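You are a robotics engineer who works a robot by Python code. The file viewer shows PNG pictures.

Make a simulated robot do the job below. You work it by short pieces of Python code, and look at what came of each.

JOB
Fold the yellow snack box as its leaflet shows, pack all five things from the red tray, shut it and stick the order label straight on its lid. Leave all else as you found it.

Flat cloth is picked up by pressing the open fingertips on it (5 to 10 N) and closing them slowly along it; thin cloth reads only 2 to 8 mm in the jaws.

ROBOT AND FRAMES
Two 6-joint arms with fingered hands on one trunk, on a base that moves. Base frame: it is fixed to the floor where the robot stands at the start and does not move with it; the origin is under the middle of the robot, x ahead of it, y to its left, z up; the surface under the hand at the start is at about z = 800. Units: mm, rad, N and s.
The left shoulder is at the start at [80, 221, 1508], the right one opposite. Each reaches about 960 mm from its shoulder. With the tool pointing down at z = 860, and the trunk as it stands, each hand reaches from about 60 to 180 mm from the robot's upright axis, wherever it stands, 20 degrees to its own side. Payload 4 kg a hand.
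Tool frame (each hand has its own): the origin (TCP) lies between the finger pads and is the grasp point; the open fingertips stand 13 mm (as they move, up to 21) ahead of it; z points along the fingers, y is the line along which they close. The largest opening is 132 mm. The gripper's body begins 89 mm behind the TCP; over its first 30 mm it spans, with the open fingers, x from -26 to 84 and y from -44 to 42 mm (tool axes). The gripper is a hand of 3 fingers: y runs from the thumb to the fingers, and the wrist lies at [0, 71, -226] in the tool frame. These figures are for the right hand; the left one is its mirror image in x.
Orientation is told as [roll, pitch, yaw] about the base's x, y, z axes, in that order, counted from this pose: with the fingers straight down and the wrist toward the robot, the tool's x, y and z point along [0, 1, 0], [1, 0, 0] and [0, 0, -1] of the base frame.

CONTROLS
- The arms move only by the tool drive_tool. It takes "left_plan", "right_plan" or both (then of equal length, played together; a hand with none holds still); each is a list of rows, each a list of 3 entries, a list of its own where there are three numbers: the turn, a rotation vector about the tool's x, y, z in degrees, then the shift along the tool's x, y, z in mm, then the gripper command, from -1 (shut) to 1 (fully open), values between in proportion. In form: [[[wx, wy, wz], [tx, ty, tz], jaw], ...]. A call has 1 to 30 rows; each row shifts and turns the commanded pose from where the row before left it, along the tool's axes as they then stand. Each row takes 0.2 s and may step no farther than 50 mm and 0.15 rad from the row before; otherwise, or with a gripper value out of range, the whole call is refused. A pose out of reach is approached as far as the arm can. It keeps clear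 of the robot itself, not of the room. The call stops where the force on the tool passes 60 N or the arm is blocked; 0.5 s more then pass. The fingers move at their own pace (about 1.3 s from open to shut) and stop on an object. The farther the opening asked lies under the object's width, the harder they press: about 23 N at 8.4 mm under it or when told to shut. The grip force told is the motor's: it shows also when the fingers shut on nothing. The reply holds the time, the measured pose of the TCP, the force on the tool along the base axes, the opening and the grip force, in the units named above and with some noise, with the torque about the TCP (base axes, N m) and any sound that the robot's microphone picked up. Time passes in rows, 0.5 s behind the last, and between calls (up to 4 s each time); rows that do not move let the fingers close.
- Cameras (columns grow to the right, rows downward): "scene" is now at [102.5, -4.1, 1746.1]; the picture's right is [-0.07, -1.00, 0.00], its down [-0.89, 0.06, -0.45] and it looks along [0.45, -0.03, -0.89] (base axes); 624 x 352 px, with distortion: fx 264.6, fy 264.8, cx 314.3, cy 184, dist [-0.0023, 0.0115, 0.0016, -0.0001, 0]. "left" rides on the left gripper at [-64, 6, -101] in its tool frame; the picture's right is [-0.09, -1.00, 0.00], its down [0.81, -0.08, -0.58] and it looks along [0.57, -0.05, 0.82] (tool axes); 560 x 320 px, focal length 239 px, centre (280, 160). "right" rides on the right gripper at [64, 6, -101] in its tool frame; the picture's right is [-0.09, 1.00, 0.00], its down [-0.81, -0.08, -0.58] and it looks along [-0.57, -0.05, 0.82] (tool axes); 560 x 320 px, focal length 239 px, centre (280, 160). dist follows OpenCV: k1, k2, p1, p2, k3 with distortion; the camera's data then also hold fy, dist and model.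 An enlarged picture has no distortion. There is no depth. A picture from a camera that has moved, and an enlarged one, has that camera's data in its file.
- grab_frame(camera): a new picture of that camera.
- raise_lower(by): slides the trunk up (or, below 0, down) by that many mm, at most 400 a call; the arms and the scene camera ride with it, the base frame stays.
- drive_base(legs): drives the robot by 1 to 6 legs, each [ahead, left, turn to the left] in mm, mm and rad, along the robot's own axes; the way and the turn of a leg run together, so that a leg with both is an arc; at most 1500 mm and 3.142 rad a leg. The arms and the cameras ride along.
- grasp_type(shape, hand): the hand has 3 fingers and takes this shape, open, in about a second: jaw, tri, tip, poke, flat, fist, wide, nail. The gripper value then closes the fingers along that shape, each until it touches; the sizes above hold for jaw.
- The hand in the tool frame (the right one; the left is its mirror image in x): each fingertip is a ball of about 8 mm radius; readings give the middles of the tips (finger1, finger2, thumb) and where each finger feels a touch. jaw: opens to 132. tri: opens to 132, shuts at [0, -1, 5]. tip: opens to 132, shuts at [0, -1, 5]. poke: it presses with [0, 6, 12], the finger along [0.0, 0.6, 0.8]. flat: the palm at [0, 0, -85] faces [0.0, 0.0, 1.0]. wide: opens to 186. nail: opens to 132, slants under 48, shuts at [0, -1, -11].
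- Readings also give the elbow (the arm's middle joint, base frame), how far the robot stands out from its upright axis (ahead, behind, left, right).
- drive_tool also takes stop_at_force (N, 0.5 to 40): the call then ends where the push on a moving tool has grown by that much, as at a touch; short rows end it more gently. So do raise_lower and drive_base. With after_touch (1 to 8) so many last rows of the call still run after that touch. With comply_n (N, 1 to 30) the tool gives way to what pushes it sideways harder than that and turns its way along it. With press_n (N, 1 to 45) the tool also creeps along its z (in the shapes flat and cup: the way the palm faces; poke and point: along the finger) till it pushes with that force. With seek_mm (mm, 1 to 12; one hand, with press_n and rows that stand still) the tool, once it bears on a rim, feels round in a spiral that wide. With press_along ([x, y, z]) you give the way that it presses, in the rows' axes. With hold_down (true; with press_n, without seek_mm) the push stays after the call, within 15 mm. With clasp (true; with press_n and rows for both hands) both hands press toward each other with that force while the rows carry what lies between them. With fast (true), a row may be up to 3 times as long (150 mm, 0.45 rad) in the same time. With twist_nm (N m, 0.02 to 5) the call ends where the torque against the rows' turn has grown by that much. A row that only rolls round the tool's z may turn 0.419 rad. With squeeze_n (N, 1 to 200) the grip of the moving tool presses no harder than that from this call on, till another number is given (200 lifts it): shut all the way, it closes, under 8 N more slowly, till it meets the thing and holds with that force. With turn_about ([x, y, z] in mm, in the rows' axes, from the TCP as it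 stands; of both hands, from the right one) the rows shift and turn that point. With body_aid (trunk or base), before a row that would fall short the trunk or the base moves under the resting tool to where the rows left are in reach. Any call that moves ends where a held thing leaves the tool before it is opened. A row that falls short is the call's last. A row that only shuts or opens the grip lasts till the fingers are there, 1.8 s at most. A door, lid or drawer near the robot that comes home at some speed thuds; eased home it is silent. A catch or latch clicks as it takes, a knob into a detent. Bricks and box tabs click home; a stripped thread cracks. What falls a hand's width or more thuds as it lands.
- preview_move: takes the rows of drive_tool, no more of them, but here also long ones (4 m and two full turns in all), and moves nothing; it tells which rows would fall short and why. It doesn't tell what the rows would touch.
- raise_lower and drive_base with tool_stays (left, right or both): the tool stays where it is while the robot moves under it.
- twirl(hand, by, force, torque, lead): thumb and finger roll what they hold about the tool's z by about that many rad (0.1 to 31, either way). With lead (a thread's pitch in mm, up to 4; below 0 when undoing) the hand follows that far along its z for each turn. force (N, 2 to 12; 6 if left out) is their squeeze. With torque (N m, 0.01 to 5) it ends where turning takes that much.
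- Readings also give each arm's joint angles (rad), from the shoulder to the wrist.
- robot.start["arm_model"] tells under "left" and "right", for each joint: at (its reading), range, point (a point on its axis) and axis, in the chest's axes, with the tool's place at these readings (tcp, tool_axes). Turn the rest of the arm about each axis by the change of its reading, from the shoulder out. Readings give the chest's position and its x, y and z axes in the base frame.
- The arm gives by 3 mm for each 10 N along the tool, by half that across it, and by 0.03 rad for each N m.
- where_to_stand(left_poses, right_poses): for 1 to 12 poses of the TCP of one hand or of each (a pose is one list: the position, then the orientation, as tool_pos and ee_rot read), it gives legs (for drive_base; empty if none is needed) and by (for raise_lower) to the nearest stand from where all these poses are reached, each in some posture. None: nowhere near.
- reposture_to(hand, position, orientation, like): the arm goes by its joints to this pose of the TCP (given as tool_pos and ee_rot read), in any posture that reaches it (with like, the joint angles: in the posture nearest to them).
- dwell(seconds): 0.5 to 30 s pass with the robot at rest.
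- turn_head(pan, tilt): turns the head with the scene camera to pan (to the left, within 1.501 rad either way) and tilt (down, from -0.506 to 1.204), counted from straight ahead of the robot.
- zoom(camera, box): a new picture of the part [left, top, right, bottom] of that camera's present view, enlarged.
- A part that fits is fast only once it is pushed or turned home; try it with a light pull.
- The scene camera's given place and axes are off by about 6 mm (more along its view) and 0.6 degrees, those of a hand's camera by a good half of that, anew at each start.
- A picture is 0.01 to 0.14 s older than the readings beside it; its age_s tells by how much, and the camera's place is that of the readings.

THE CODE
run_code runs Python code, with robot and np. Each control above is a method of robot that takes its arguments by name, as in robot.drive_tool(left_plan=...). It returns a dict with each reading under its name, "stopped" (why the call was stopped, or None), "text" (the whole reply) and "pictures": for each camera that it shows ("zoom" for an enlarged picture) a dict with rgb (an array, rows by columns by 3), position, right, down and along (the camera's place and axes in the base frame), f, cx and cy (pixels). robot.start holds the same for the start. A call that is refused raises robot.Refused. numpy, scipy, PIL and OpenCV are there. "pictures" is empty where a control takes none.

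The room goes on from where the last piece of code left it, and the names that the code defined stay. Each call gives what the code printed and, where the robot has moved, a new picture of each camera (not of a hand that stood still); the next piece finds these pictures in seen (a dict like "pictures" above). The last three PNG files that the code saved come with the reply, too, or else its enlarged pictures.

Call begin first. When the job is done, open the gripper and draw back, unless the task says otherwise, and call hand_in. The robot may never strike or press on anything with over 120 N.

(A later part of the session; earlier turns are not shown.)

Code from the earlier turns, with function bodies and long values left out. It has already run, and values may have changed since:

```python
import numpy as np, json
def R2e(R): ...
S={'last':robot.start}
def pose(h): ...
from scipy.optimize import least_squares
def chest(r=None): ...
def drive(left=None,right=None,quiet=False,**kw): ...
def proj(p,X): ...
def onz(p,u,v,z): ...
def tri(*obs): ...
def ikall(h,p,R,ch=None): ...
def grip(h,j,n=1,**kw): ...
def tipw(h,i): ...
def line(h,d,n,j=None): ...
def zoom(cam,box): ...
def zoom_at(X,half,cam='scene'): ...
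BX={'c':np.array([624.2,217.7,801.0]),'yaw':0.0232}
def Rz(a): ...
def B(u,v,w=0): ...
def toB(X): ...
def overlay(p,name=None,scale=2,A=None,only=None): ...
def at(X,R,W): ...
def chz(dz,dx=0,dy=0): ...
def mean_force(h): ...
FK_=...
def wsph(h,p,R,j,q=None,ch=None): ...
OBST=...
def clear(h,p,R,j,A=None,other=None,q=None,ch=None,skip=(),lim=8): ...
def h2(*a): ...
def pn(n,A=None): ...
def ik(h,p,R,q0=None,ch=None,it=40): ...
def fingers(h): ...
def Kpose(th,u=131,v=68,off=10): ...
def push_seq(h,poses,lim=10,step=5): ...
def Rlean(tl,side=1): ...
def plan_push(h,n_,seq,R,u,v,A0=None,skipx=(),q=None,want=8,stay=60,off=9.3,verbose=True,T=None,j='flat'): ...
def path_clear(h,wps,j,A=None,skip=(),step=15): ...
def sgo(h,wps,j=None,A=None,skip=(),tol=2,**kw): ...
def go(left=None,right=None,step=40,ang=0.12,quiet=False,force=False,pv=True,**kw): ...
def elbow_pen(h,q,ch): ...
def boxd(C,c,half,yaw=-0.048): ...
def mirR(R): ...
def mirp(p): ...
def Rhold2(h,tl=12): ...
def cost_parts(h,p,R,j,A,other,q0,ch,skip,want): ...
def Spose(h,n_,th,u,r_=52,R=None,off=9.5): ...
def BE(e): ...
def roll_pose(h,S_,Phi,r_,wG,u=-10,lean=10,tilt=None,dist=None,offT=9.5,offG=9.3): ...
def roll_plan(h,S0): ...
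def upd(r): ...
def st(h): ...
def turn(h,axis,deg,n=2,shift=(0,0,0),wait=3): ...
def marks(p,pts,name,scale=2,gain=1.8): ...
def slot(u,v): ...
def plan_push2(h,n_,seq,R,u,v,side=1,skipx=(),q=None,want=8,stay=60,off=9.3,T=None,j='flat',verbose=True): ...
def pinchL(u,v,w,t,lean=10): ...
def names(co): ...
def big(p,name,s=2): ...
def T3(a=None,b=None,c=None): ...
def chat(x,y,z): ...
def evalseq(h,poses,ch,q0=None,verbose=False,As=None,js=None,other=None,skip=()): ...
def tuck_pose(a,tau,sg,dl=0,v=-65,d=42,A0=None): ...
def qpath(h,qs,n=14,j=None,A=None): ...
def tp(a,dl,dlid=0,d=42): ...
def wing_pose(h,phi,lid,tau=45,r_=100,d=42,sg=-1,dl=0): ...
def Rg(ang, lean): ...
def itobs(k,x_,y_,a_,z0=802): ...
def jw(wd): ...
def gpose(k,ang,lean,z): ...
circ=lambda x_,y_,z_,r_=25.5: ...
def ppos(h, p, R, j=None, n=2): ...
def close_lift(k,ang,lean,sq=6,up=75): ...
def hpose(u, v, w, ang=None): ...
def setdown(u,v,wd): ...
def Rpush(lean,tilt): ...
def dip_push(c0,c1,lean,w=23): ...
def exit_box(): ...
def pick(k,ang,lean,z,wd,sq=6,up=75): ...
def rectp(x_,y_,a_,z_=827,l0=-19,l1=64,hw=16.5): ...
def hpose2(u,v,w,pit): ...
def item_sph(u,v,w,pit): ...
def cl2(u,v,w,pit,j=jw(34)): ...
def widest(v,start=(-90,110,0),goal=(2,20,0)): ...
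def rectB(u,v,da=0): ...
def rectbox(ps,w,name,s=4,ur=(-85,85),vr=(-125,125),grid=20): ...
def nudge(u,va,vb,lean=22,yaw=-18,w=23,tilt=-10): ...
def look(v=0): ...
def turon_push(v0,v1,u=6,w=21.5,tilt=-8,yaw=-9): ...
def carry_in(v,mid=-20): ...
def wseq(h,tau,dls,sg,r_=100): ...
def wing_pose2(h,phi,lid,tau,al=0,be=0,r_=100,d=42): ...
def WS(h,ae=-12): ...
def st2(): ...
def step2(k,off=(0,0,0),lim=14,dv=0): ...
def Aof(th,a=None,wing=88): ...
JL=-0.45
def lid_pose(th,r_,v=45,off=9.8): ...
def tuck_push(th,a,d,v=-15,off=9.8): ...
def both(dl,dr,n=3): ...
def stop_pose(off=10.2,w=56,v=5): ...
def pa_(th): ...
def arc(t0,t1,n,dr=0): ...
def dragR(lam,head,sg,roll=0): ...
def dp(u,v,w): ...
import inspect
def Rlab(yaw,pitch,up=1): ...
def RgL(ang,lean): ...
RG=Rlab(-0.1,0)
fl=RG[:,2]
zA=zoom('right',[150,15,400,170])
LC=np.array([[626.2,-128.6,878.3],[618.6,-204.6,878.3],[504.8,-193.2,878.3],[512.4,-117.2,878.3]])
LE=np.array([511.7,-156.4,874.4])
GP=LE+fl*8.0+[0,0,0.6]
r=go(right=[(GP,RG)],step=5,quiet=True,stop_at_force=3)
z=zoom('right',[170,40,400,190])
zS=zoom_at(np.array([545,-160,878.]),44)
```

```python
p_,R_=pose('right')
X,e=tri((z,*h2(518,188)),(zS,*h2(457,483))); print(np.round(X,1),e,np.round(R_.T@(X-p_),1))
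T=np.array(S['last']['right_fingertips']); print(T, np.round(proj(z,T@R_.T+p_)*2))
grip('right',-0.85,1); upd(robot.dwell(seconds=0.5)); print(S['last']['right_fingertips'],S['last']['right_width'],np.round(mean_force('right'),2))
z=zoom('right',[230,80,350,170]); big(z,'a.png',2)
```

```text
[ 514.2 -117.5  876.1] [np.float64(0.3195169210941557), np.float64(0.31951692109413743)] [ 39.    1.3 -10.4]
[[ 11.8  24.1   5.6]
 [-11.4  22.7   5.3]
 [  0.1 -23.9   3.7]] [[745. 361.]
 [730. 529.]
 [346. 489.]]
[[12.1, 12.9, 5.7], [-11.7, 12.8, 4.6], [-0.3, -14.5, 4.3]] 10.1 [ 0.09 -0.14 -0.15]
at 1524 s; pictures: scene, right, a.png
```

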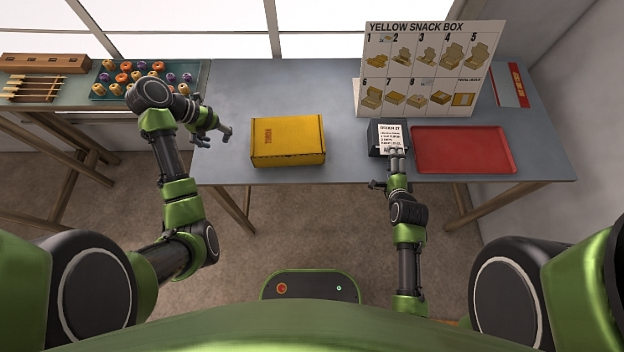

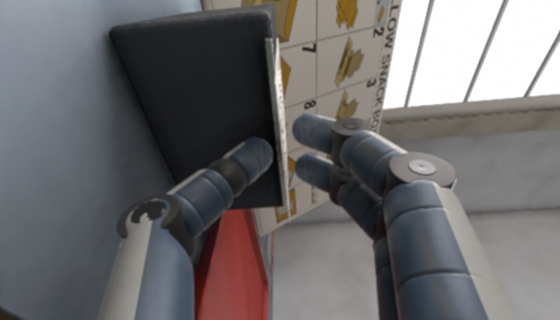

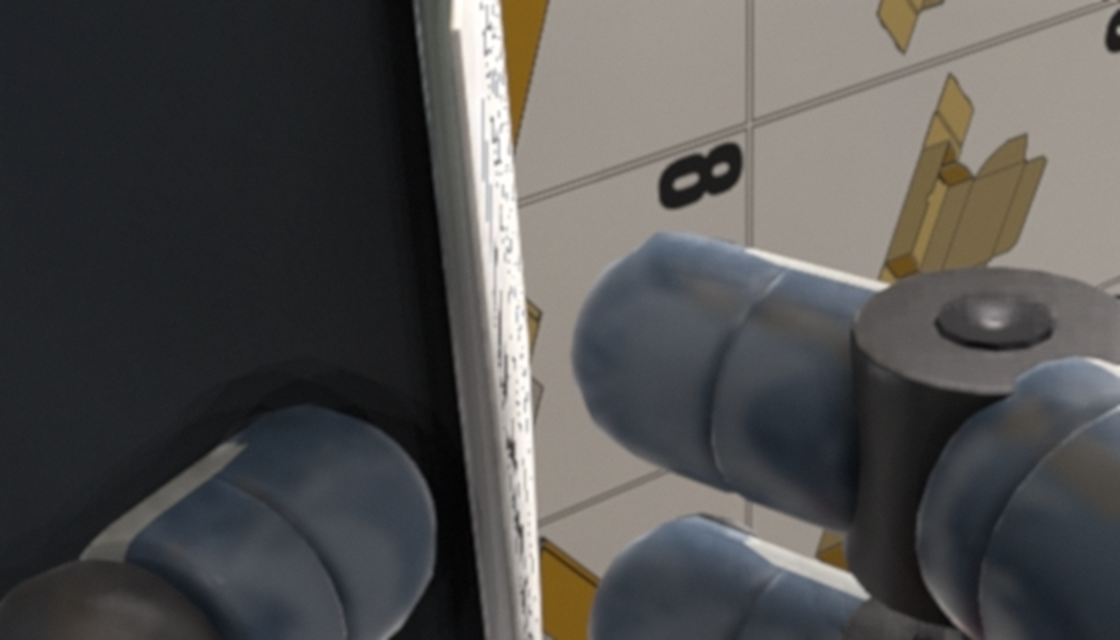

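```python
drive(right=line('right',[0,0,0.8],1),quiet=True)
grip('right',-1.0,2,squeeze_n=12); r=upd(robot.dwell(seconds=0.5)); print(r['text'][r['text'].find('right_tool'):r['text'].find('trunk')])
z=zoom('right',[200,30,380,230]); big(z,'a.png',2); zS=zoom_at(np.array([545,-160,878.]),44); big(zS,'b.png',2)
```

```text
right_tool_pos: [520.1, -156.5, 875.5]
right_ee_rot: [-0.761, -1.57, 0.667]
right_force: [2.2, 0.2, 0.4]
right_mean force: [1.84, -0.22, 0.18]
right_wrist_torque: [-0.04, -0.03, -0.03]
right_width: 0.0
right_finger_force: 12.0
right_shape: jaw
right_fingertips: [[11.8, 5.8, 5.0], [-11.4, 6.3, 5.0], [-1.0, -7.2, 2.7]]
right_touch: [[12.1, 0.2, 5.0], [-12.7, -0.1, 4.5], [0.0, 0.3, 2.8]]
right_joint angles: [0.145, -0.447, 0.0, 1.988, 0.136, -0.677, -0.18]
right_elbow: [-42.0, -66.8, 995.1]
at 1526 s; pictures: scene, right, a.png, b.png
```

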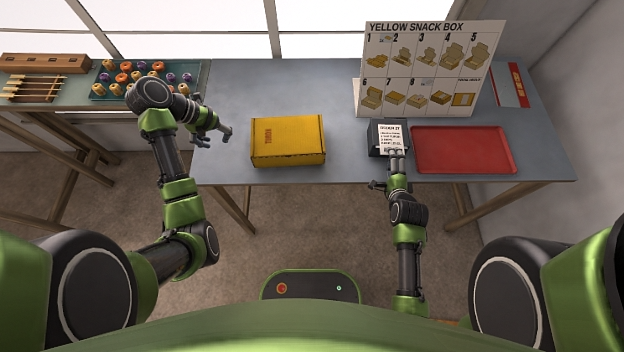

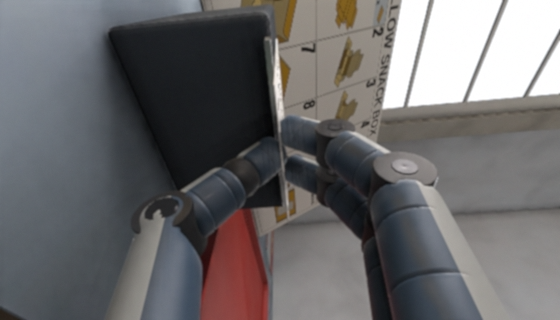

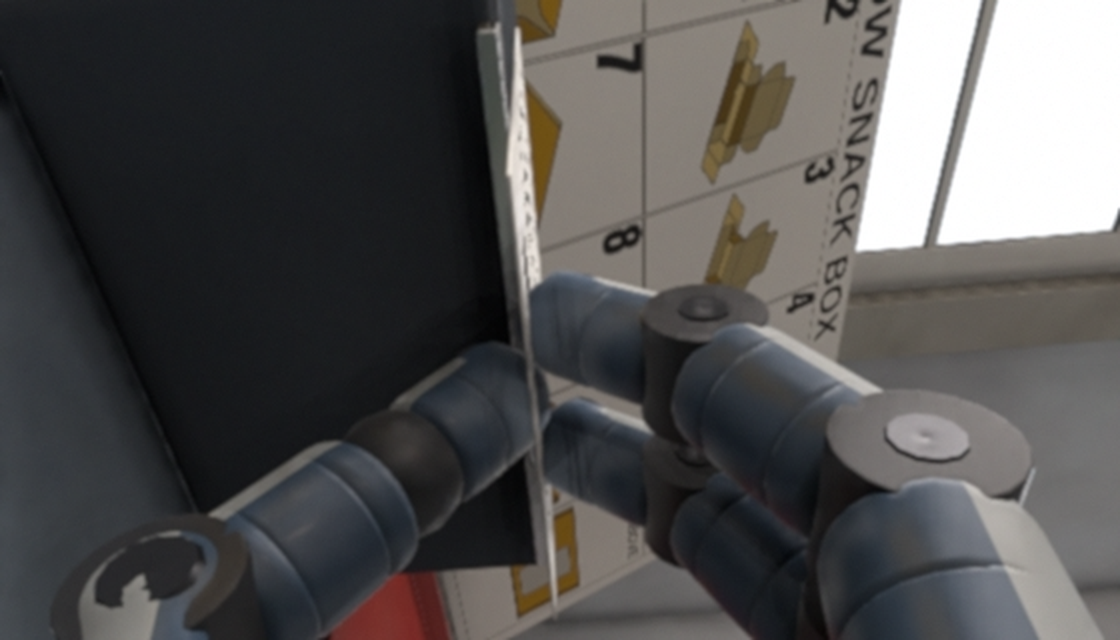

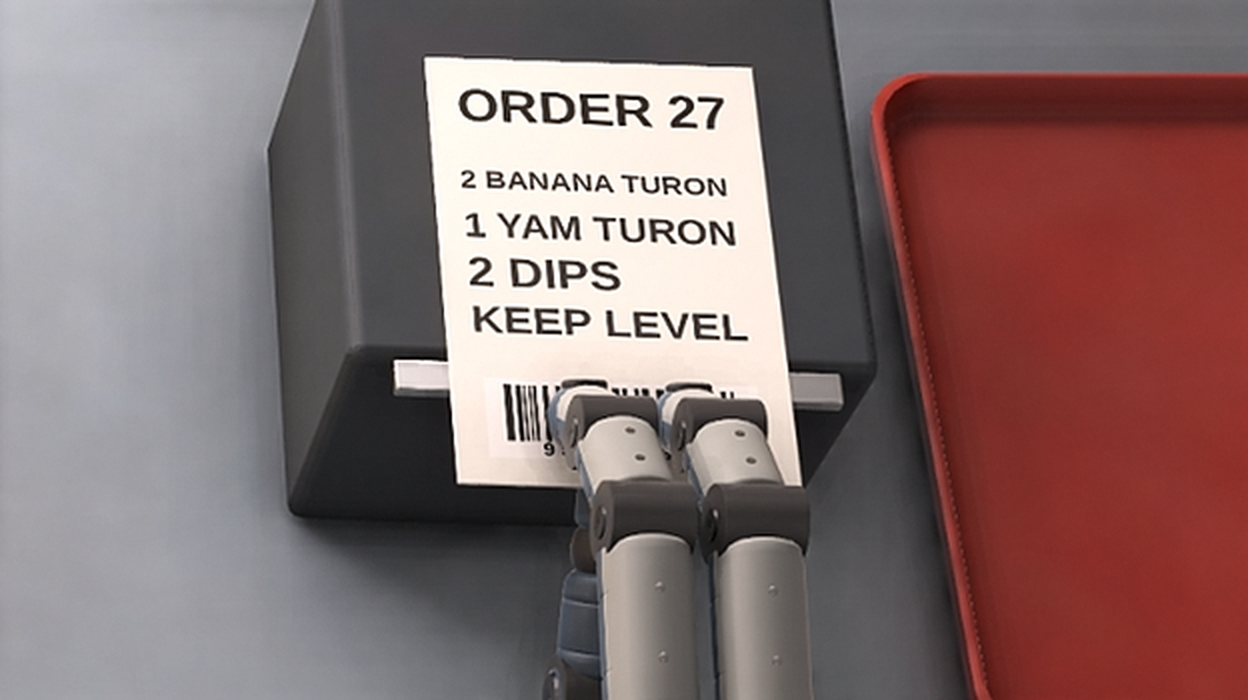

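```python
for k in range(4):
    r=drive(right=line('right',-fl*2.5+[0,0,1.0],2),quiet=True); r2=upd(robot.dwell(seconds=0.5))
    print(np.round(pose('right')[0],1),np.round(mean_force('right'),2),r['stopped'],r2.get('right_touch'), [l for l in r['text'].split('\n') if 'sound' in l or 'hear' in l])
    if np.linalg.norm(mean_force('right'))>7: break
z=zoom('right',[200,10,380,230]); big(z,'a.png',2); zS=zoom_at(np.array([545,-160,878.]),44); big(zS,'b.png',2)
```

```text
[ 516.3 -156.2  877. ] [-0.33 -0.09  0.02] None [[12.0, -0.2, 4.3], [-11.6, -0.8, 5.4], [-0.7, 0.3, 3.4]] []
[ 514.3 -155.8  878.6] [-0.12  0.02 -0.12] None [[11.4, 0.1, 5.1], [-11.8, 0.1, 3.9], [0.2, 0.3, 2.9]] []
[ 511.3 -157.3  880.4] [ 0.12 -0.39  0.27] None [[12.1, 0.3, 4.6], [-12.2, 0.1, 4.1], [0.5, -0.2, 2.6]] []
[ 508.4 -156.   879.3] [-0.02  0.11  0.17] None [[11.6, 0.0, 4.6], [-11.4, -0.2, 4.3], [-0.4, -1.3, 3.5]] []
at 1531 s; pictures: scene, right, a.png, b.png
```

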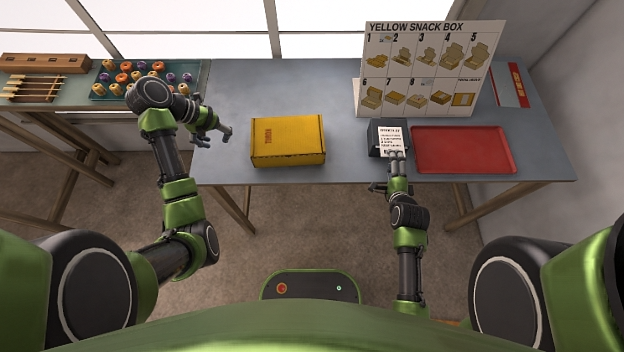

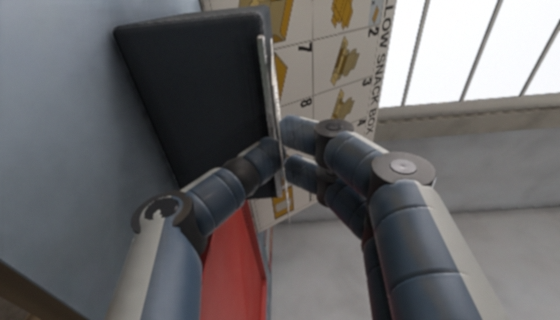

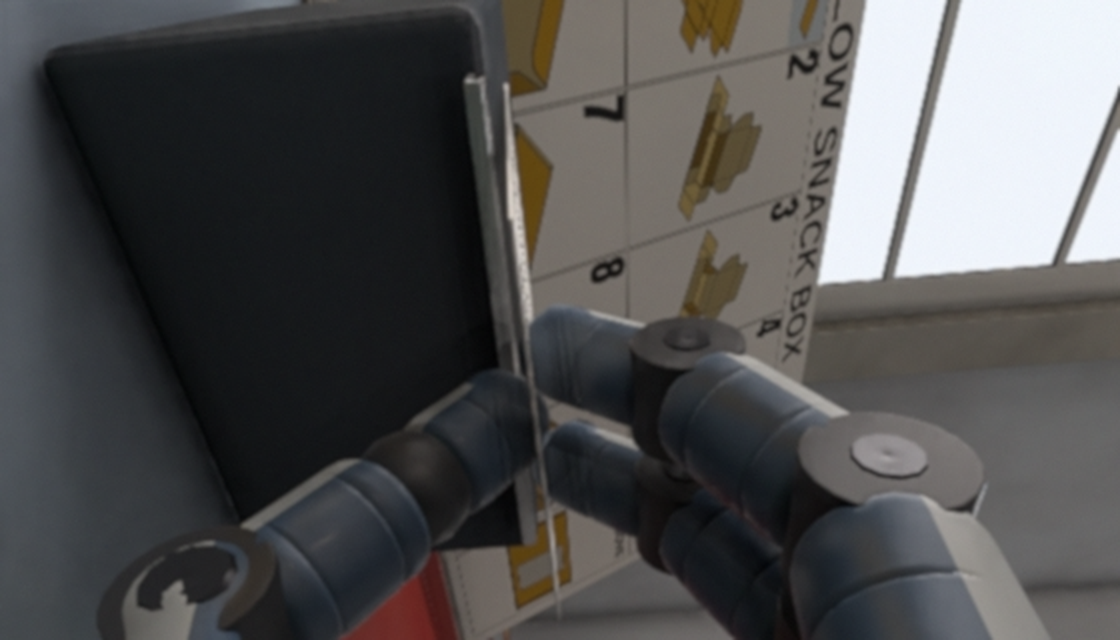

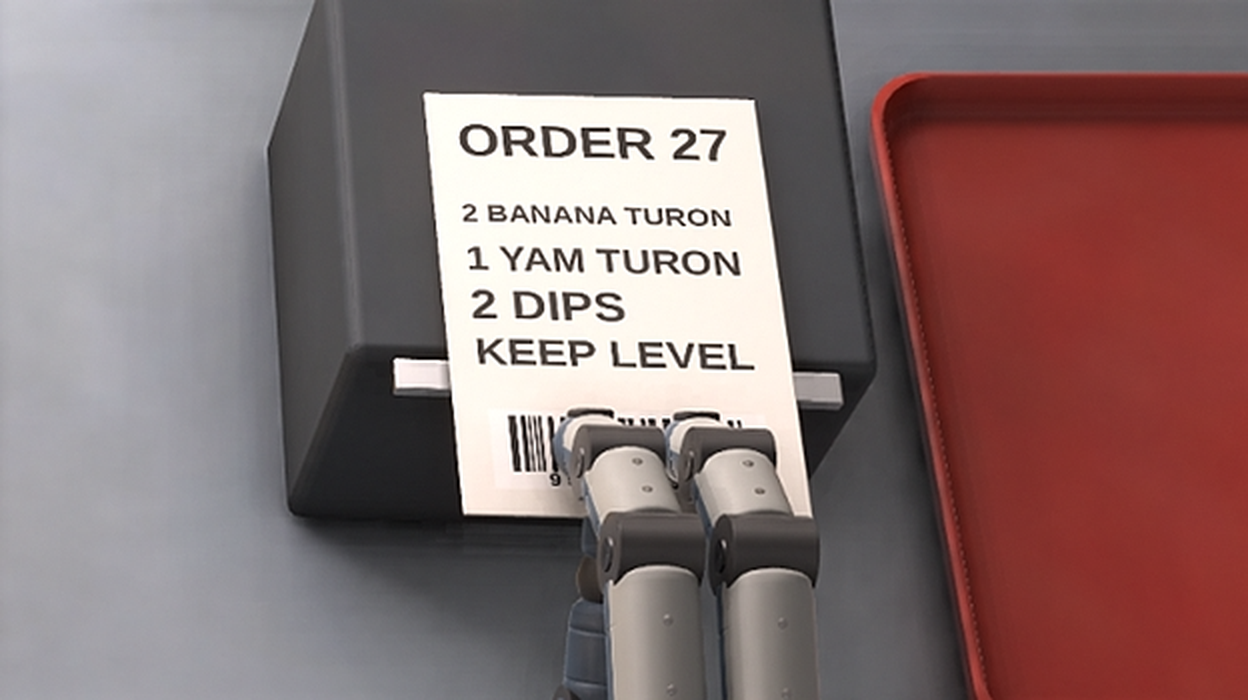

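```python
r=drive(right=line('right',[0,0,20],4),quiet=True)
z=zoom('right',[150,0,400,230]); big(z,'c.png',2)
r=drive(right=line('right',[0,0,50],6),quiet=True); r2=upd(robot.dwell(seconds=1)); print(np.round(pose('right')[0],1),r2.get('right_touch'),r2['right_fingertips'],np.round(r2['right_joint angles'],2))
z=zoom('right',[150,0,400,230]); big(z,'a.png',2); zS=zoom_at(pose('right')[0]+fl*40,50); big(zS,'b.png',2)
```

```text
[ 508.6 -153.9  950. ] [[11.6, -0.1, 3.6], [-11.5, 0.0, 4.3], [-0.3, -0.7, 2.9]] [[12.4, 4.9, 4.9], [-11.4, 6.3, 5.0], [-1.0, -7.2, 2.7]] [ 0.14 -0.48  0.    2.23  0.11 -0.88 -0.14]
at 1534 s; pictures: scene, right, c.png, a.png, b.png
```

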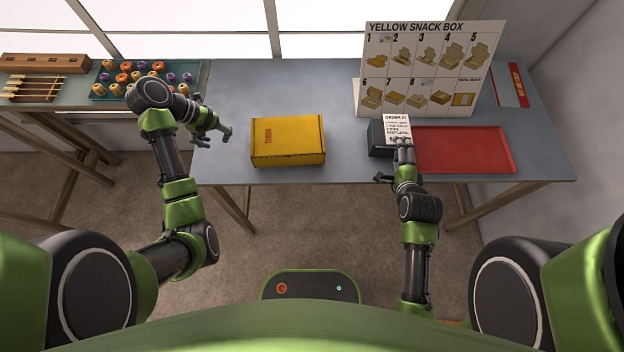

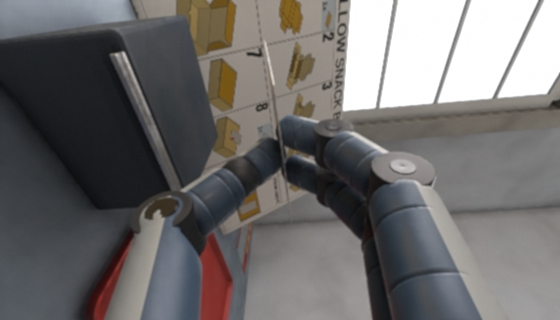

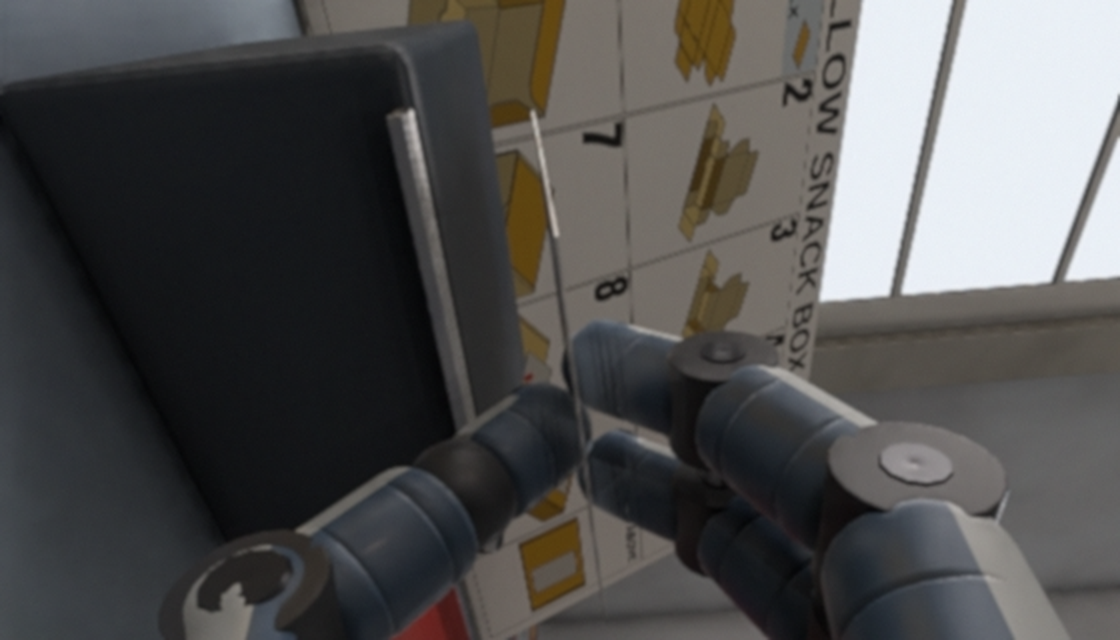

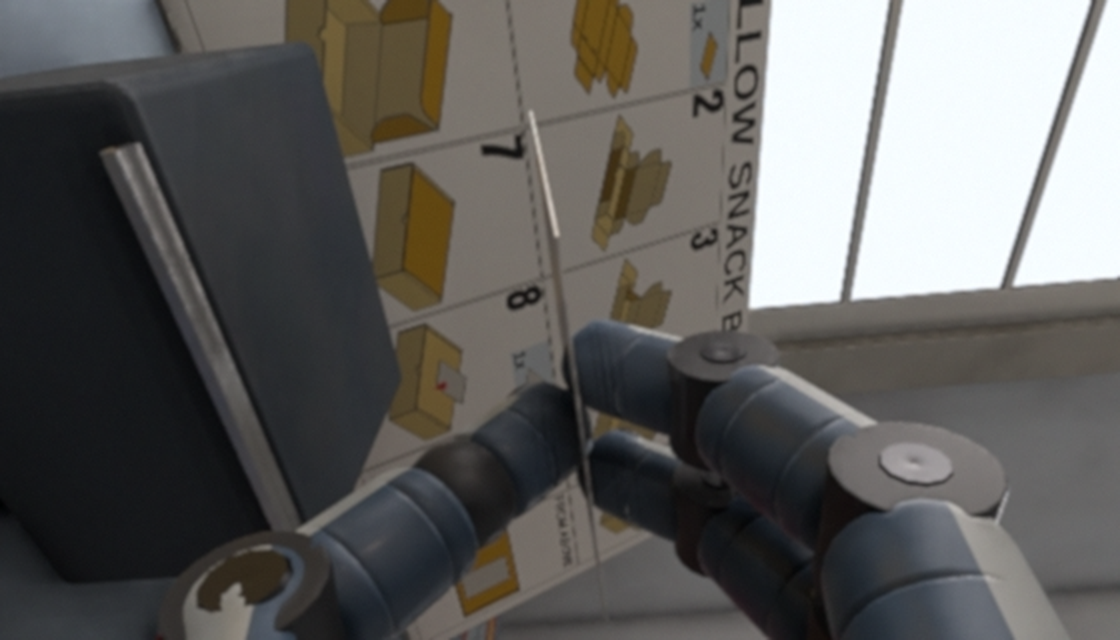

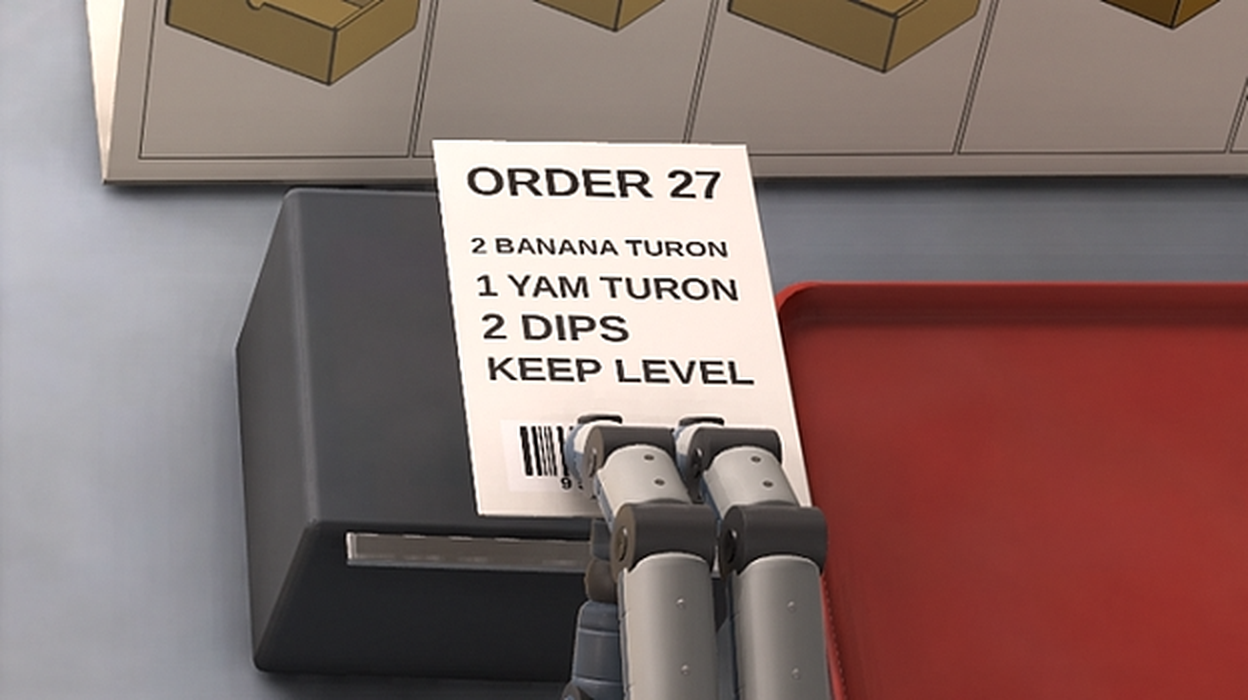

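```python
p_,R_=pose('right')
for nm,a,b in (('BL',(556,237),(478,515)),('TL',(530,111),(433,140))):
    X,e=tri((z,*h2(*a)),(zS,*h2(*b))); print(nm,np.round(X,1),np.round(e,1),np.round(R_.T@(X-p_),1))
zB=zoom_at(B(0,0,70),48); big(zB,'a.png',2)
overlay(zB,'b.png',2,only=['lid','F','K'])
```

```text
BL [ 504.9 -116.   950.2] [0.9 0.9] [37.4  0.2 -7.3]
TL [ 619.  -127.2  940.6] [0.4 0.4] [ 37.2  -9.1 107.4]
at 1534 s; pictures: a.png, b.png
```

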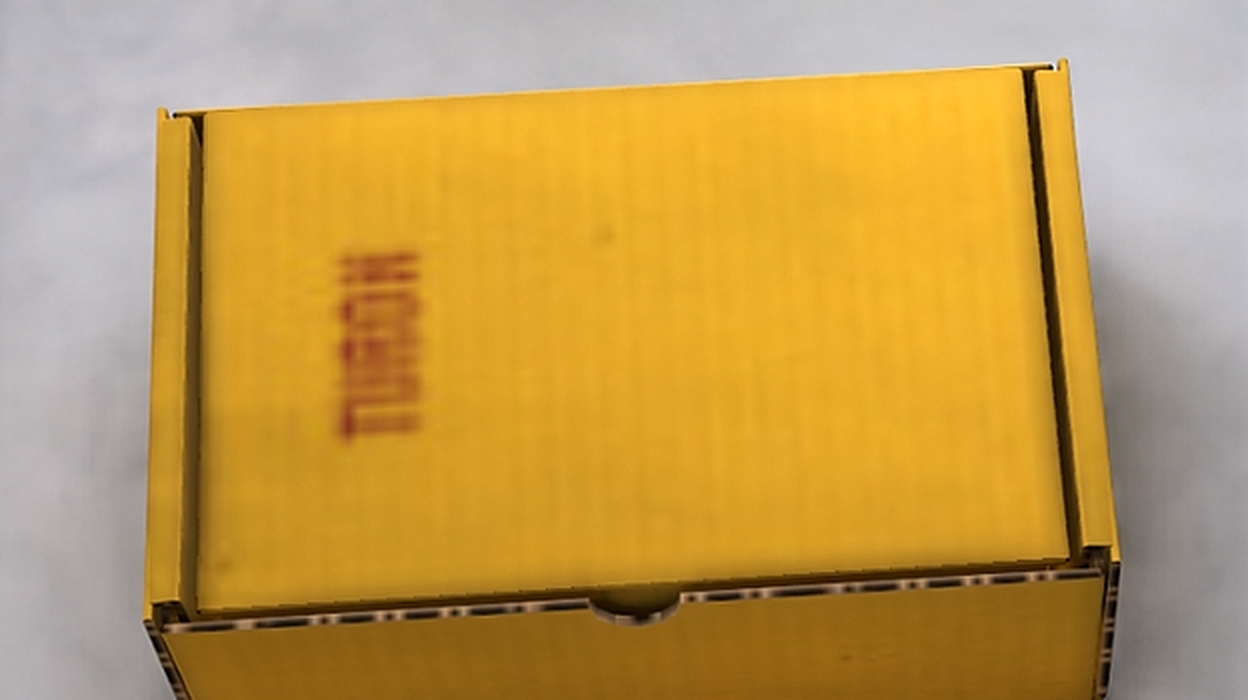

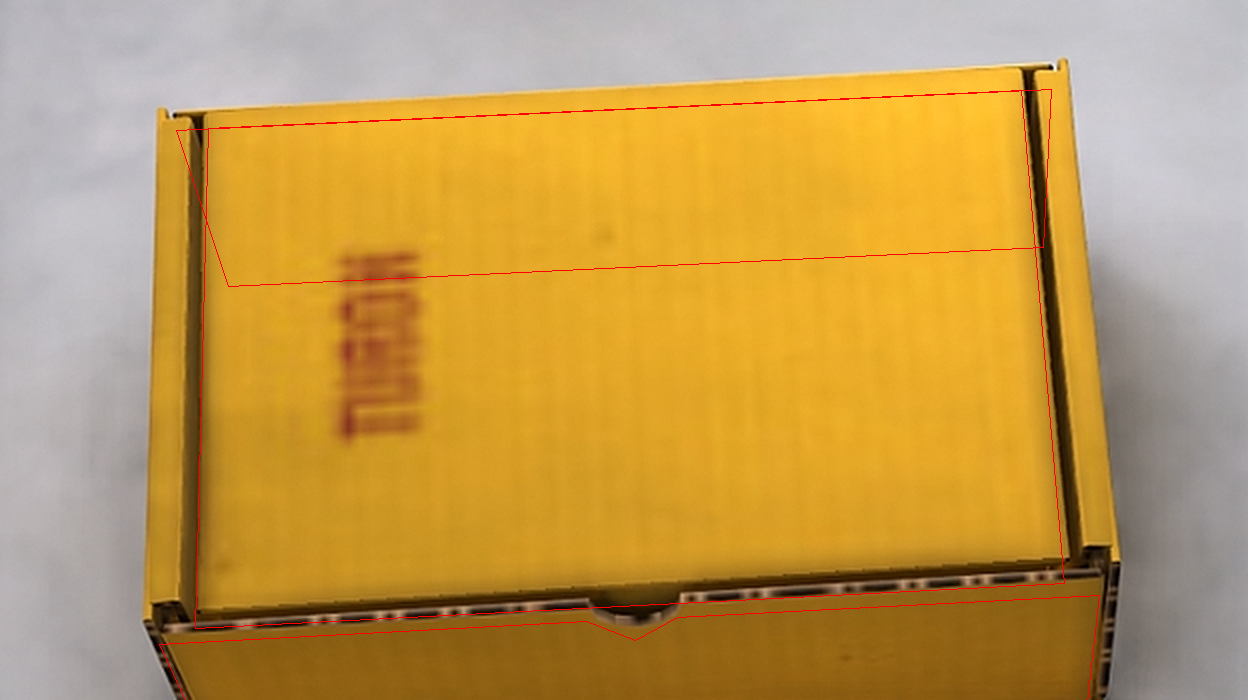

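```python
LQ=np.array([onz(zB,*h2(*b),873) for b in ((203,112),(1022,68),(1069,557),(197,610))]); print(np.round(LQ,1))
e1=LQ[0]-LQ[1]+LQ[3]-LQ[2]; e2=LQ[0]-LQ[3]+LQ[1]-LQ[2]
print('size',np.linalg.norm(e1)/2,np.linalg.norm(e2)/2,'yaw',np.arctan2(-e1[0],e1[1]),np.arctan2(e2[1],e2[0]),'centre',LQ.mean(0))
BX['yaw']=(np.arctan2(-e1[0],e1[1])*2+np.arctan2(e2[1],e2[0]))/3; BX['c'][:2]=LQ.mean(0)[:2]-[0.5,0]; by_=np.degrees(BX['yaw'])
LAB=np.array([[37.5,-9.1,106.5],[-38.5,-9.1,106.5],[-38.5,0.2,-7.5],[37.5,0.2,-7.5]])
FAR=LAB[:2].mean(0)
def lay(pit,h=0,u=56.5,v=-19,dyaw=0):
    R=Rlab(BX['yaw']+dyaw,pit); return at(B(u,v,72+h),R,FAR),R
for pit in (10,14,17,20,24):
    p,R=lay(pit); print(pit,np.round(toB(p),1),clear('right',p,R,-1.0,None,lim=15)[1],clear('right',p,R,-0.85,None,lim=15)[1])
print(FK_)
```

```text
[[678.9 277.1 873. ]
 [680.8  65.4 873. ]
 [533.9  64.6 873. ]
 [531.7 275.1 873. ]]
size 211.07097776307867 147.06121281614986 yaw 0.009711643120365956 0.00972403967696175 centre [606.30883316 170.55253259 873.        ]
10 [-46.8 -18.5  99.5] {'F': (-4.7, 't1'), 'lid': (-4.1, 't1'), 'tuck': (-4.1, 't1')} {'F': (-7.8, 't1'), 'lid': (-6.8, 't1'), 'tuck': (-6.8, 't1')}
14 [-44.6 -18.5 106.6] {'F': (0.3, 't1'), 'lid': (4.9, 't1'), 'tuck': (4.9, 't1')} {'F': (-0.8, 't1'), 'lid': (1.5, 't1'), 'tuck': (1.5, 't1')}
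17 [-42.7 -18.5 111.8] {'F': (6.6, 't1'), 'lid': (10.5, 't1'), 'tuck': (10.5, 't1')} {'F': (4.5, 't1'), 'lid': (8.2, 't1'), 'tuck': (8.2, 't1')}
20 [-40.5 -18.5 117. ] {'F': (13.2, 't0')} {'F': (10.9, 't1'), 'lid': (14.7, 't1'), 'tuck': (14.7, 't1')}
24 [-37.1 -18.5 123.6] {} {}
{1: ([(-63, -50), (-70, -16), (-75, 4)], [(60, -48), (70, -15), (74, 5)]), 0: ([(-59, -47), (-47, -15), (-41, 4)], [(57, -46), (52, -12), (41, 4.5)]), -0.6: ([(-52, -43), (-33, -14), (-21, 4)], [(48, -42), (36, -8), (21, 5)]), -1: ([(-43, -40), (-22, -13), (-8.5, 4)], [(39, -39), (25, -7), (8, 5)]), 'flat': ([(-9, -43), (10, -16), (21, 2)], [(29, -39), (27, -4), (24, 16)])}
at 1534 s; pictures: none, as the robot has not moved
```

```python
RH=RgL(by_,15); TN=np.array([12,26,4.9]); print(np.round(RH@TN,1))
def holdp(u,v,w,R=None): R=RH if R is None else R; return at(B(u,v,w),R,TN),R
for dx,dy in ((0,0),(40,0),(60,30),(60,60),(80,60)):
    ch=chz(0,dx,dy); out=[]
    for P_ in (lay(17),lay(17,30),lay(17,10,u=-10)):
        out.append([(np.round(q[[0,3,4,5,6]],2).tolist(),round(elbow_pen('right',q,ch))) for q in ikall('right',*P_,ch)][:1])
    for P_ in (holdp(49,-19,84),holdp(49,-19,120),holdp(-45,-19,80)):
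        out.append([(np.round(q[[0,3,4,5,6]],2).tolist(),round(elbow_pen('left',q,ch))) for q in ikall('left',*P_,ch)][:1])
    print(dx,dy,*out)
p,R=lay(17); q=ikall('right',p,R,chest())[0]; oth=wsph('right',p,R,-0.85,q)
p2,R2=holdp(49,-19,84); print(clear('left',p2,R2,JL,None,oth,ikall('left',p2,R2,chz(0,60,30))[0],chz(0,60,30),lim=80))
```

```text
[-10.6  25.9  -7.8]
0 0 [([-0.76, 1.89, -0.35, -1.44, 0.65], 0)] [([-0.76, 1.96, -0.35, -1.52, 0.62], 0)] [([-0.89, 2.05, -0.41, -1.51, 0.75], 0)] [([-0.24, 1.51, 0.59, -1.48, 1.87], 0)] [([-0.24, 1.57, 0.58, -1.55, 1.92], 0)] [([-0.31, 1.83, 0.55, -1.52, 1.97], 0)]
40 0 [([-0.83, 1.98, -0.38, -1.47, 0.72], 0)] [([-0.83, 2.04, -0.38, -1.55, 0.68], 0)] [([-0.98, 2.11, -0.44, -1.55, 0.84], 0)] [([-0.26, 1.66, 0.57, -1.51, 1.92], 0)] [([-0.26, 1.72, 0.57, -1.59, 1.97], 0)] [([-0.34, 1.95, 0.54, -1.53, 2.01], 0)]
60 30 [([-0.81, 2.07, -0.37, -1.46, 0.69], 0)] [([-0.81, 2.14, -0.37, -1.54, 0.66], 0)] [([-0.98, 2.2, -0.44, -1.53, 0.84], 0)] [([-0.34, 1.69, 0.54, -1.48, 1.98], 0)] [([-0.34, 1.75, 0.54, -1.56, 2.03], 0)] [([-0.43, 1.97, 0.49, -1.49, 2.08], 0)]
60 60 [([-0.73, 2.11, -0.34, -1.42, 0.63], 0)] [([-0.73, 2.18, -0.34, -1.51, 0.6], 0)] [([-0.9, 2.25, -0.41, -1.49, 0.78], 0)] [([-0.39, 1.65, 0.51, -1.44, 2.02], 0)] [([-0.39, 1.71, 0.51, -1.52, 2.06], 0)] [([-0.5, 1.92, 0.45, -1.46, 2.13], 0)]
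80 60 [([-0.78, 2.15, -0.36, -1.43, 0.67], 0)] [([-0.78, 2.22, -0.36, -1.52, 0.64], 0)] [([-0.97, 2.27, -0.44, -1.5, 0.84], 0)] [([-0.41, 1.71, 0.5, -1.45, 2.04], 0)] [([-0.41, 1.77, 0.5, -1.54, 2.09], 0)] [([-0.52, 1.97, 0.44, -1.46, 2.16], 0)]
(4.6, {'base': (74.7, 'ftip'), 'K': (10.5, 'ftip'), 'lid': (4.6, 'ftip'), 'eFR': (75.8, 't1'), 'eKR': (37.4, 'ttip'), 'dR': (29.0, 'ttip'), 'SR': (37.5, 't2'), 'TR': (32.2, 't2'), 'IR': (32.2, 't2'), 'table': (77.6, 'ftip'), 'goods': (52.0, 'ftip'), 'other': (28.4, 'fore')})
at 1534 s; pictures: none, as the robot has not moved
```

```python
OBST.pop('label',None)
Wc=[(np.array([525,-40,965.]),Rlab(-0.05,5)),lay(12,55),lay(17,25)]
print(path_clear('right',Wc,-1.0))
r=sgo('right',Wc,step=18,ang=0.05,quiet=True); print(r['stopped']); ppos('right',*lay(17,25)); r2=upd(robot.dwell(seconds=0.5)); st('right'); print(r2.get('right_touch'))
zB=zoom_at(B(-10,0,80),56); 
p_,R_=pose('right'); Lw=LAB@R_.T+p_
marks(zB,[list(Lw)+[Lw[0]]],'a.png',2,1.0); z=zoom('right',[130,0,400,230]); big(z,'b.png',2); print(np.round([toB(x) for x in Lw],1))
```

```text
{}
None
[-42.8 -15.8 137.4] F [-0.1  0.2 -0.4] w 0.0 gf 12.8
[[11.7, -0.2, 3.8], [-12.1, -0.2, 3.9], [-0.2, -1.4, 3.9]]
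[[ 56.1  22.7  97.8]
 [ 56.8 -53.3  97.5]
 [-49.5 -54.4 139.6]
 [-50.2  21.6 139.9]]
at 1541 s; pictures: scene, right, a.png, b.png
```

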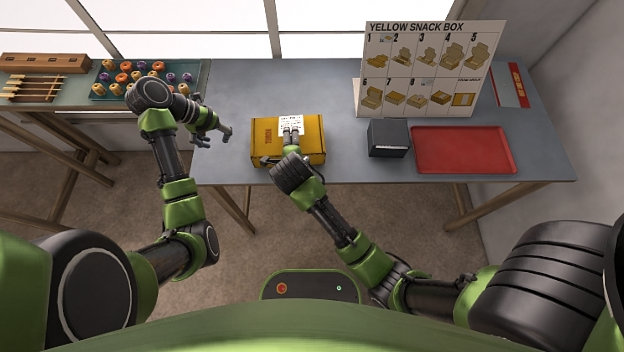

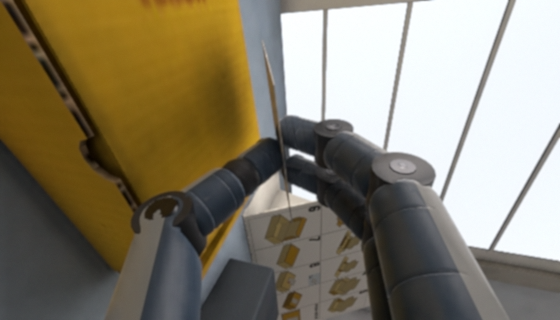

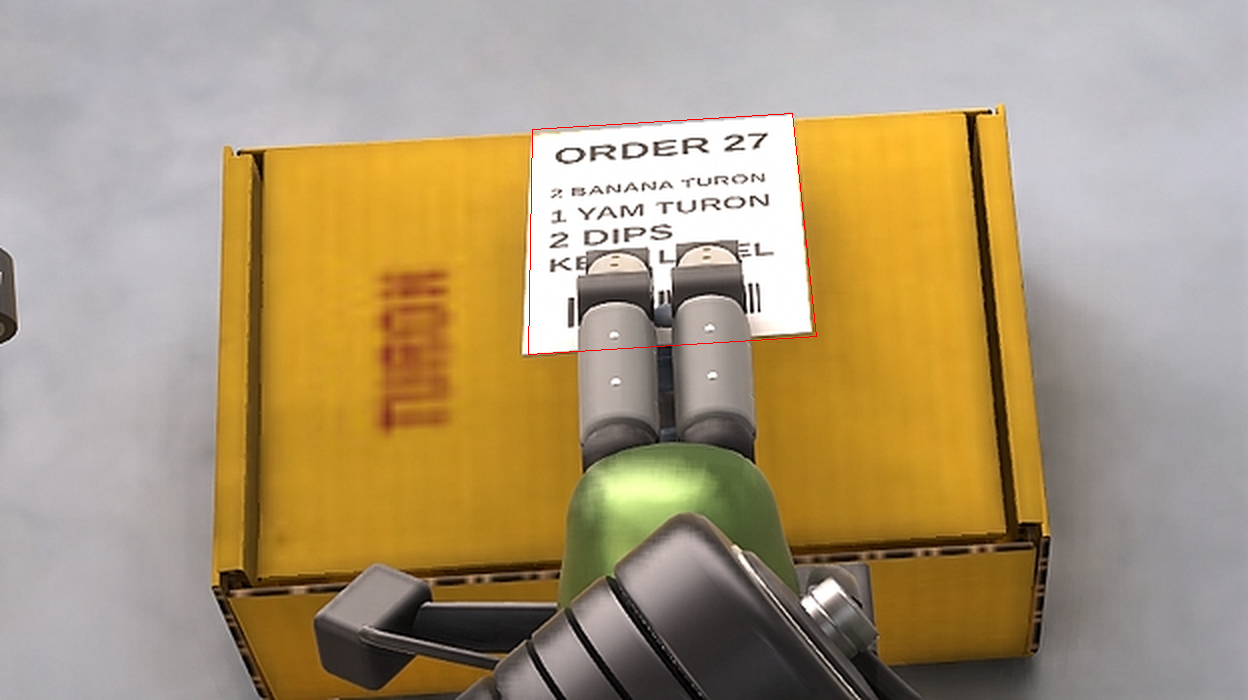

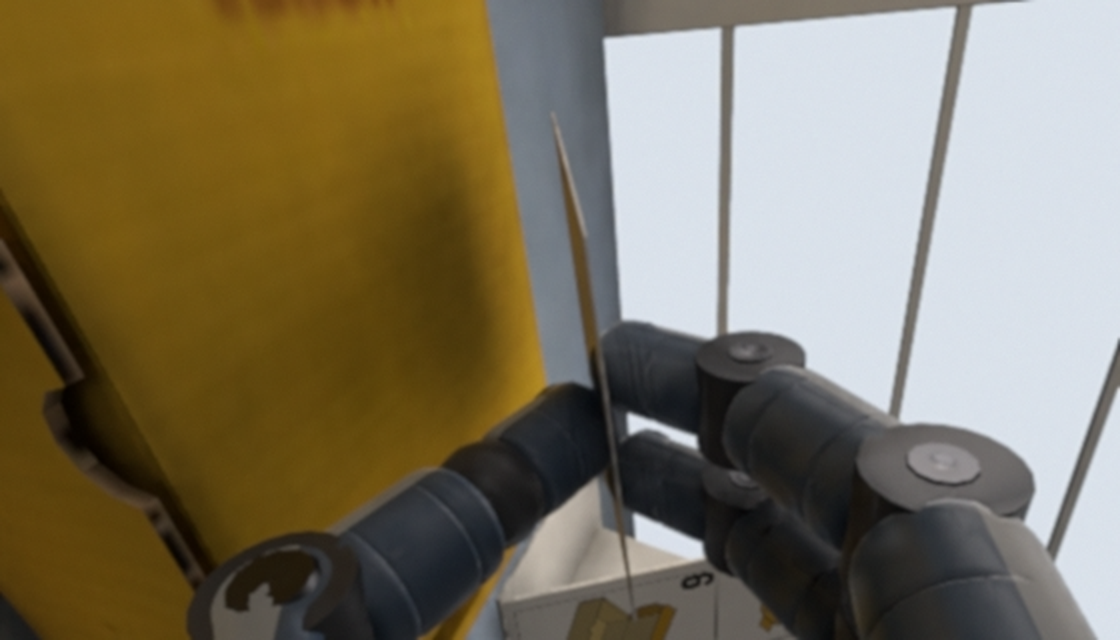

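```python
from scipy.spatial.transform import Rotation as Rot_
LM=np.array([[57,38,0],[57,-38,0],[-57,-38,0],[-57,38,0]],float)
def fitlab(obs,x0):
    def W_(x): return (LM@Rot_.from_euler('ZYX',x[3:]).as_matrix().T+x[:3])@Rz(BX['yaw']).T+BX['c']
    def f(x):
        X=W_(x); o=[]
        for p,i,px in obs: o+=list((proj(p,X[i])[0]-np.array(px))/p['f']*np.linalg.norm(X[i]-p['position']))
        return np.r_[o,1e-3*(x-x0)]
    s=least_squares(f,np.array(x0,float)); print('centre',np.round(s.x[:3],1),'yaw,pitch,roll',np.round(np.degrees(s.x[3:]),2),'err',np.round(np.abs(f(s.x)).max(),1)); X=W_(s.x); print(np.round([toB(x) for x in X],1)); return X
Xl=fitlab([(zB,0,h2(532,129)),(zB,1,h2(793,114)),(zB,2,h2(816,332)),(zB,3,h2(521,355)),(z,0,h2(552,113)),(z,3,h2(586,236)),(z,2,h2(634,620))],[3,-16,118,0,0.38,0])
print(np.round([toB(onz(zB,*h2(*b),873)) for b in ((263,151),(968,113),(1006,532),(258,578))],1))
print(np.round((Xl-p_)@R_,1))
```

```text
centre [  2.1 -16.6 119.3] yaw,pitch,roll [ 0.11 22.07 -1.36] err 2.2
[[ 54.5  21.5  97. ]
 [ 55.3 -54.5  98.7]
 [-50.3 -54.7 141.5]
 [-51.2  21.3 139.8]]
[[  73.8  105.7   72. ]
 [  73.7 -106.8   72. ]
 [ -72.9 -105.4   72. ]
 [ -73.3  105.    72. ]]
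[[ 3.630e+01 -1.030e+01  1.051e+02]
 [-3.970e+01 -8.400e+00  1.047e+02]
 [-3.880e+01  1.800e+00 -8.800e+00]
 [ 3.720e+01 -1.000e-01 -8.400e+00]]
at 1541 s; pictures: none, as the robot has not moved
```

```python
LAB=np.array([[36.8,-10,105.3],[-39.2,-9.2,105.1],[-38.8,0.6,-8.4],[37.2,-0.1,-8.2]]); FAR=LAB[:2].mean(0)
P1=lay(17,3,u=57,v=-19,dyaw=-0.004)
go(right=[lay(17,12,u=57,v=-19,dyaw=-0.004)],step=5,quiet=True); go(right=[P1],step=3,quiet=True); ppos('right',*P1); upd(robot.dwell(seconds=0.5)); st('right'); print(np.round(toB(P1[0]),1))
zB=zoom_at(B(-10,0,80),56); p_,R_=pose('right'); Lw=LAB@R_.T+p_; print(np.round([toB(x) for x in Lw],1))
marks(zB,[list(Lw)+[Lw[0]]],'a.png',2,1.0); z=zoom('right',[130,0,400,230]); big(z,'b.png',2)
```

```text
[-41.6 -16.9 115.4] F [0.2 0.4 0. ] w 0.0 gf 12.4
[-40.8 -17.4 114.9]
[[ 56.2  19.7  74.9]
 [ 56.1 -56.3  75.6]
 [-49.5 -55.7 118.4]
 [-49.4  20.3 117.8]]
at 1544 s; pictures: scene, right, a.png, b.png
```

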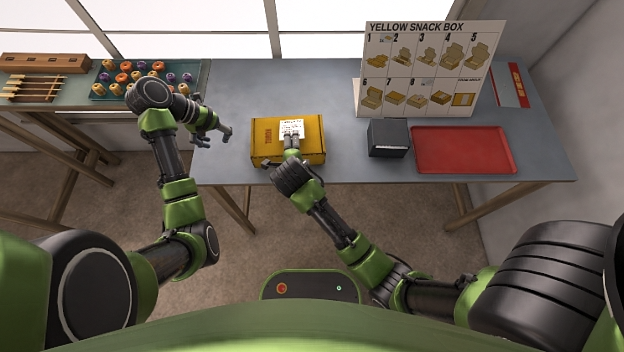

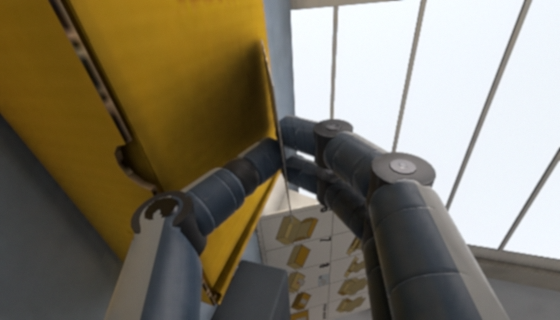

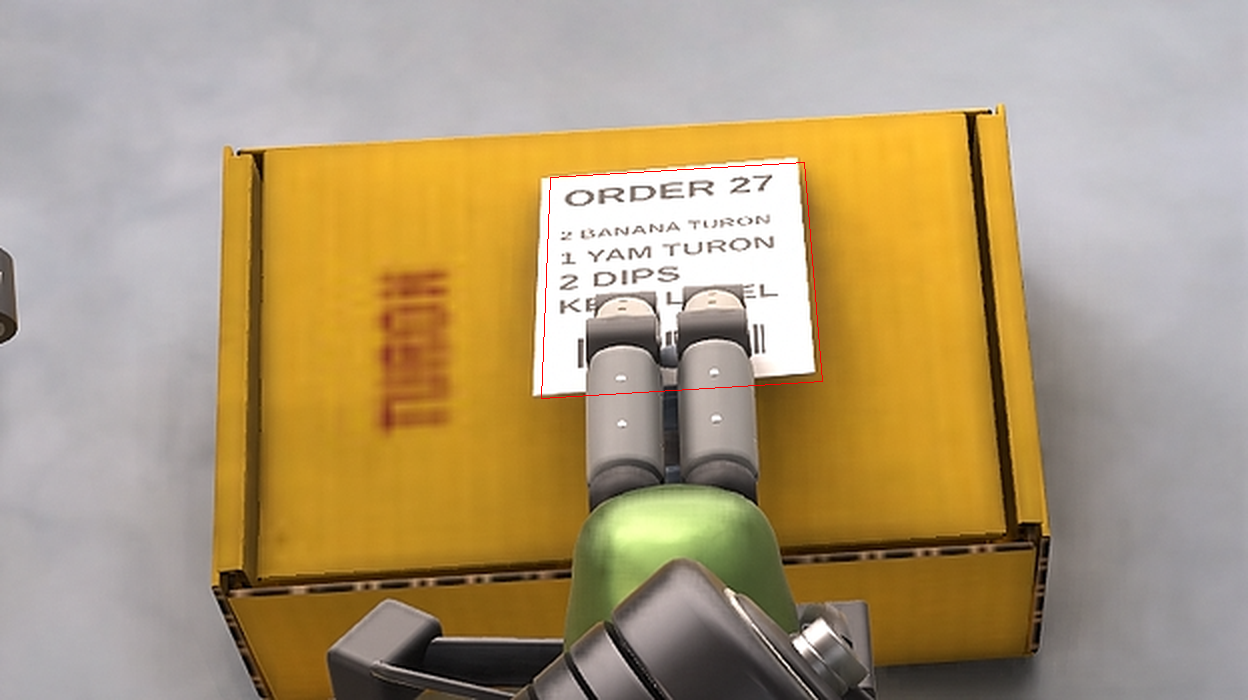

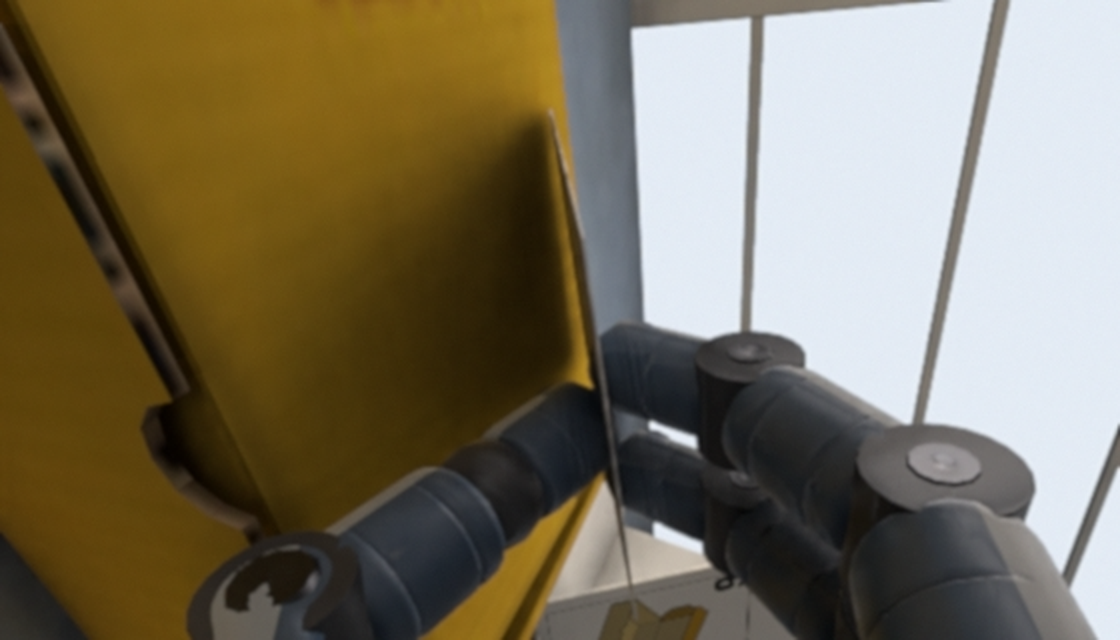

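```python
Xl=fitlab([(zB,0,h2(541,177)),(zB,1,h2(798,157)),(zB,2,h2(815,374)),(zB,3,h2(532,396)),(z,0,h2(550,110)),(z,3,h2(585,240)),(z,2,h2(634,612))],[3,-16,96,0,0.38,0])
print(np.round((Xl-p_)@R_,1)); print(np.round(Rz(BX['yaw']).T@R_,3))
```

```text
centre [  3.6 -16.6  97. ] yaw,pitch,roll [ 0.07 22.41 -1.71] err 1.8
[[ 55.8  21.4  74.2]
 [ 56.7 -54.6  76.3]
 [-48.6 -54.7 119.8]
 [-49.6  21.3 117.7]]
[[ 38.5 -10.8 105.1]
 [-37.5  -8.3 105.5]
 [-37.7   2.2  -8. ]
 [ 38.2  -0.3  -8.4]]
[[ 0.002  0.294  0.956]
 [ 1.    -0.002 -0.001]
 [ 0.002  0.956 -0.294]]
at 1544 s; pictures: none, as the robot has not moved
```

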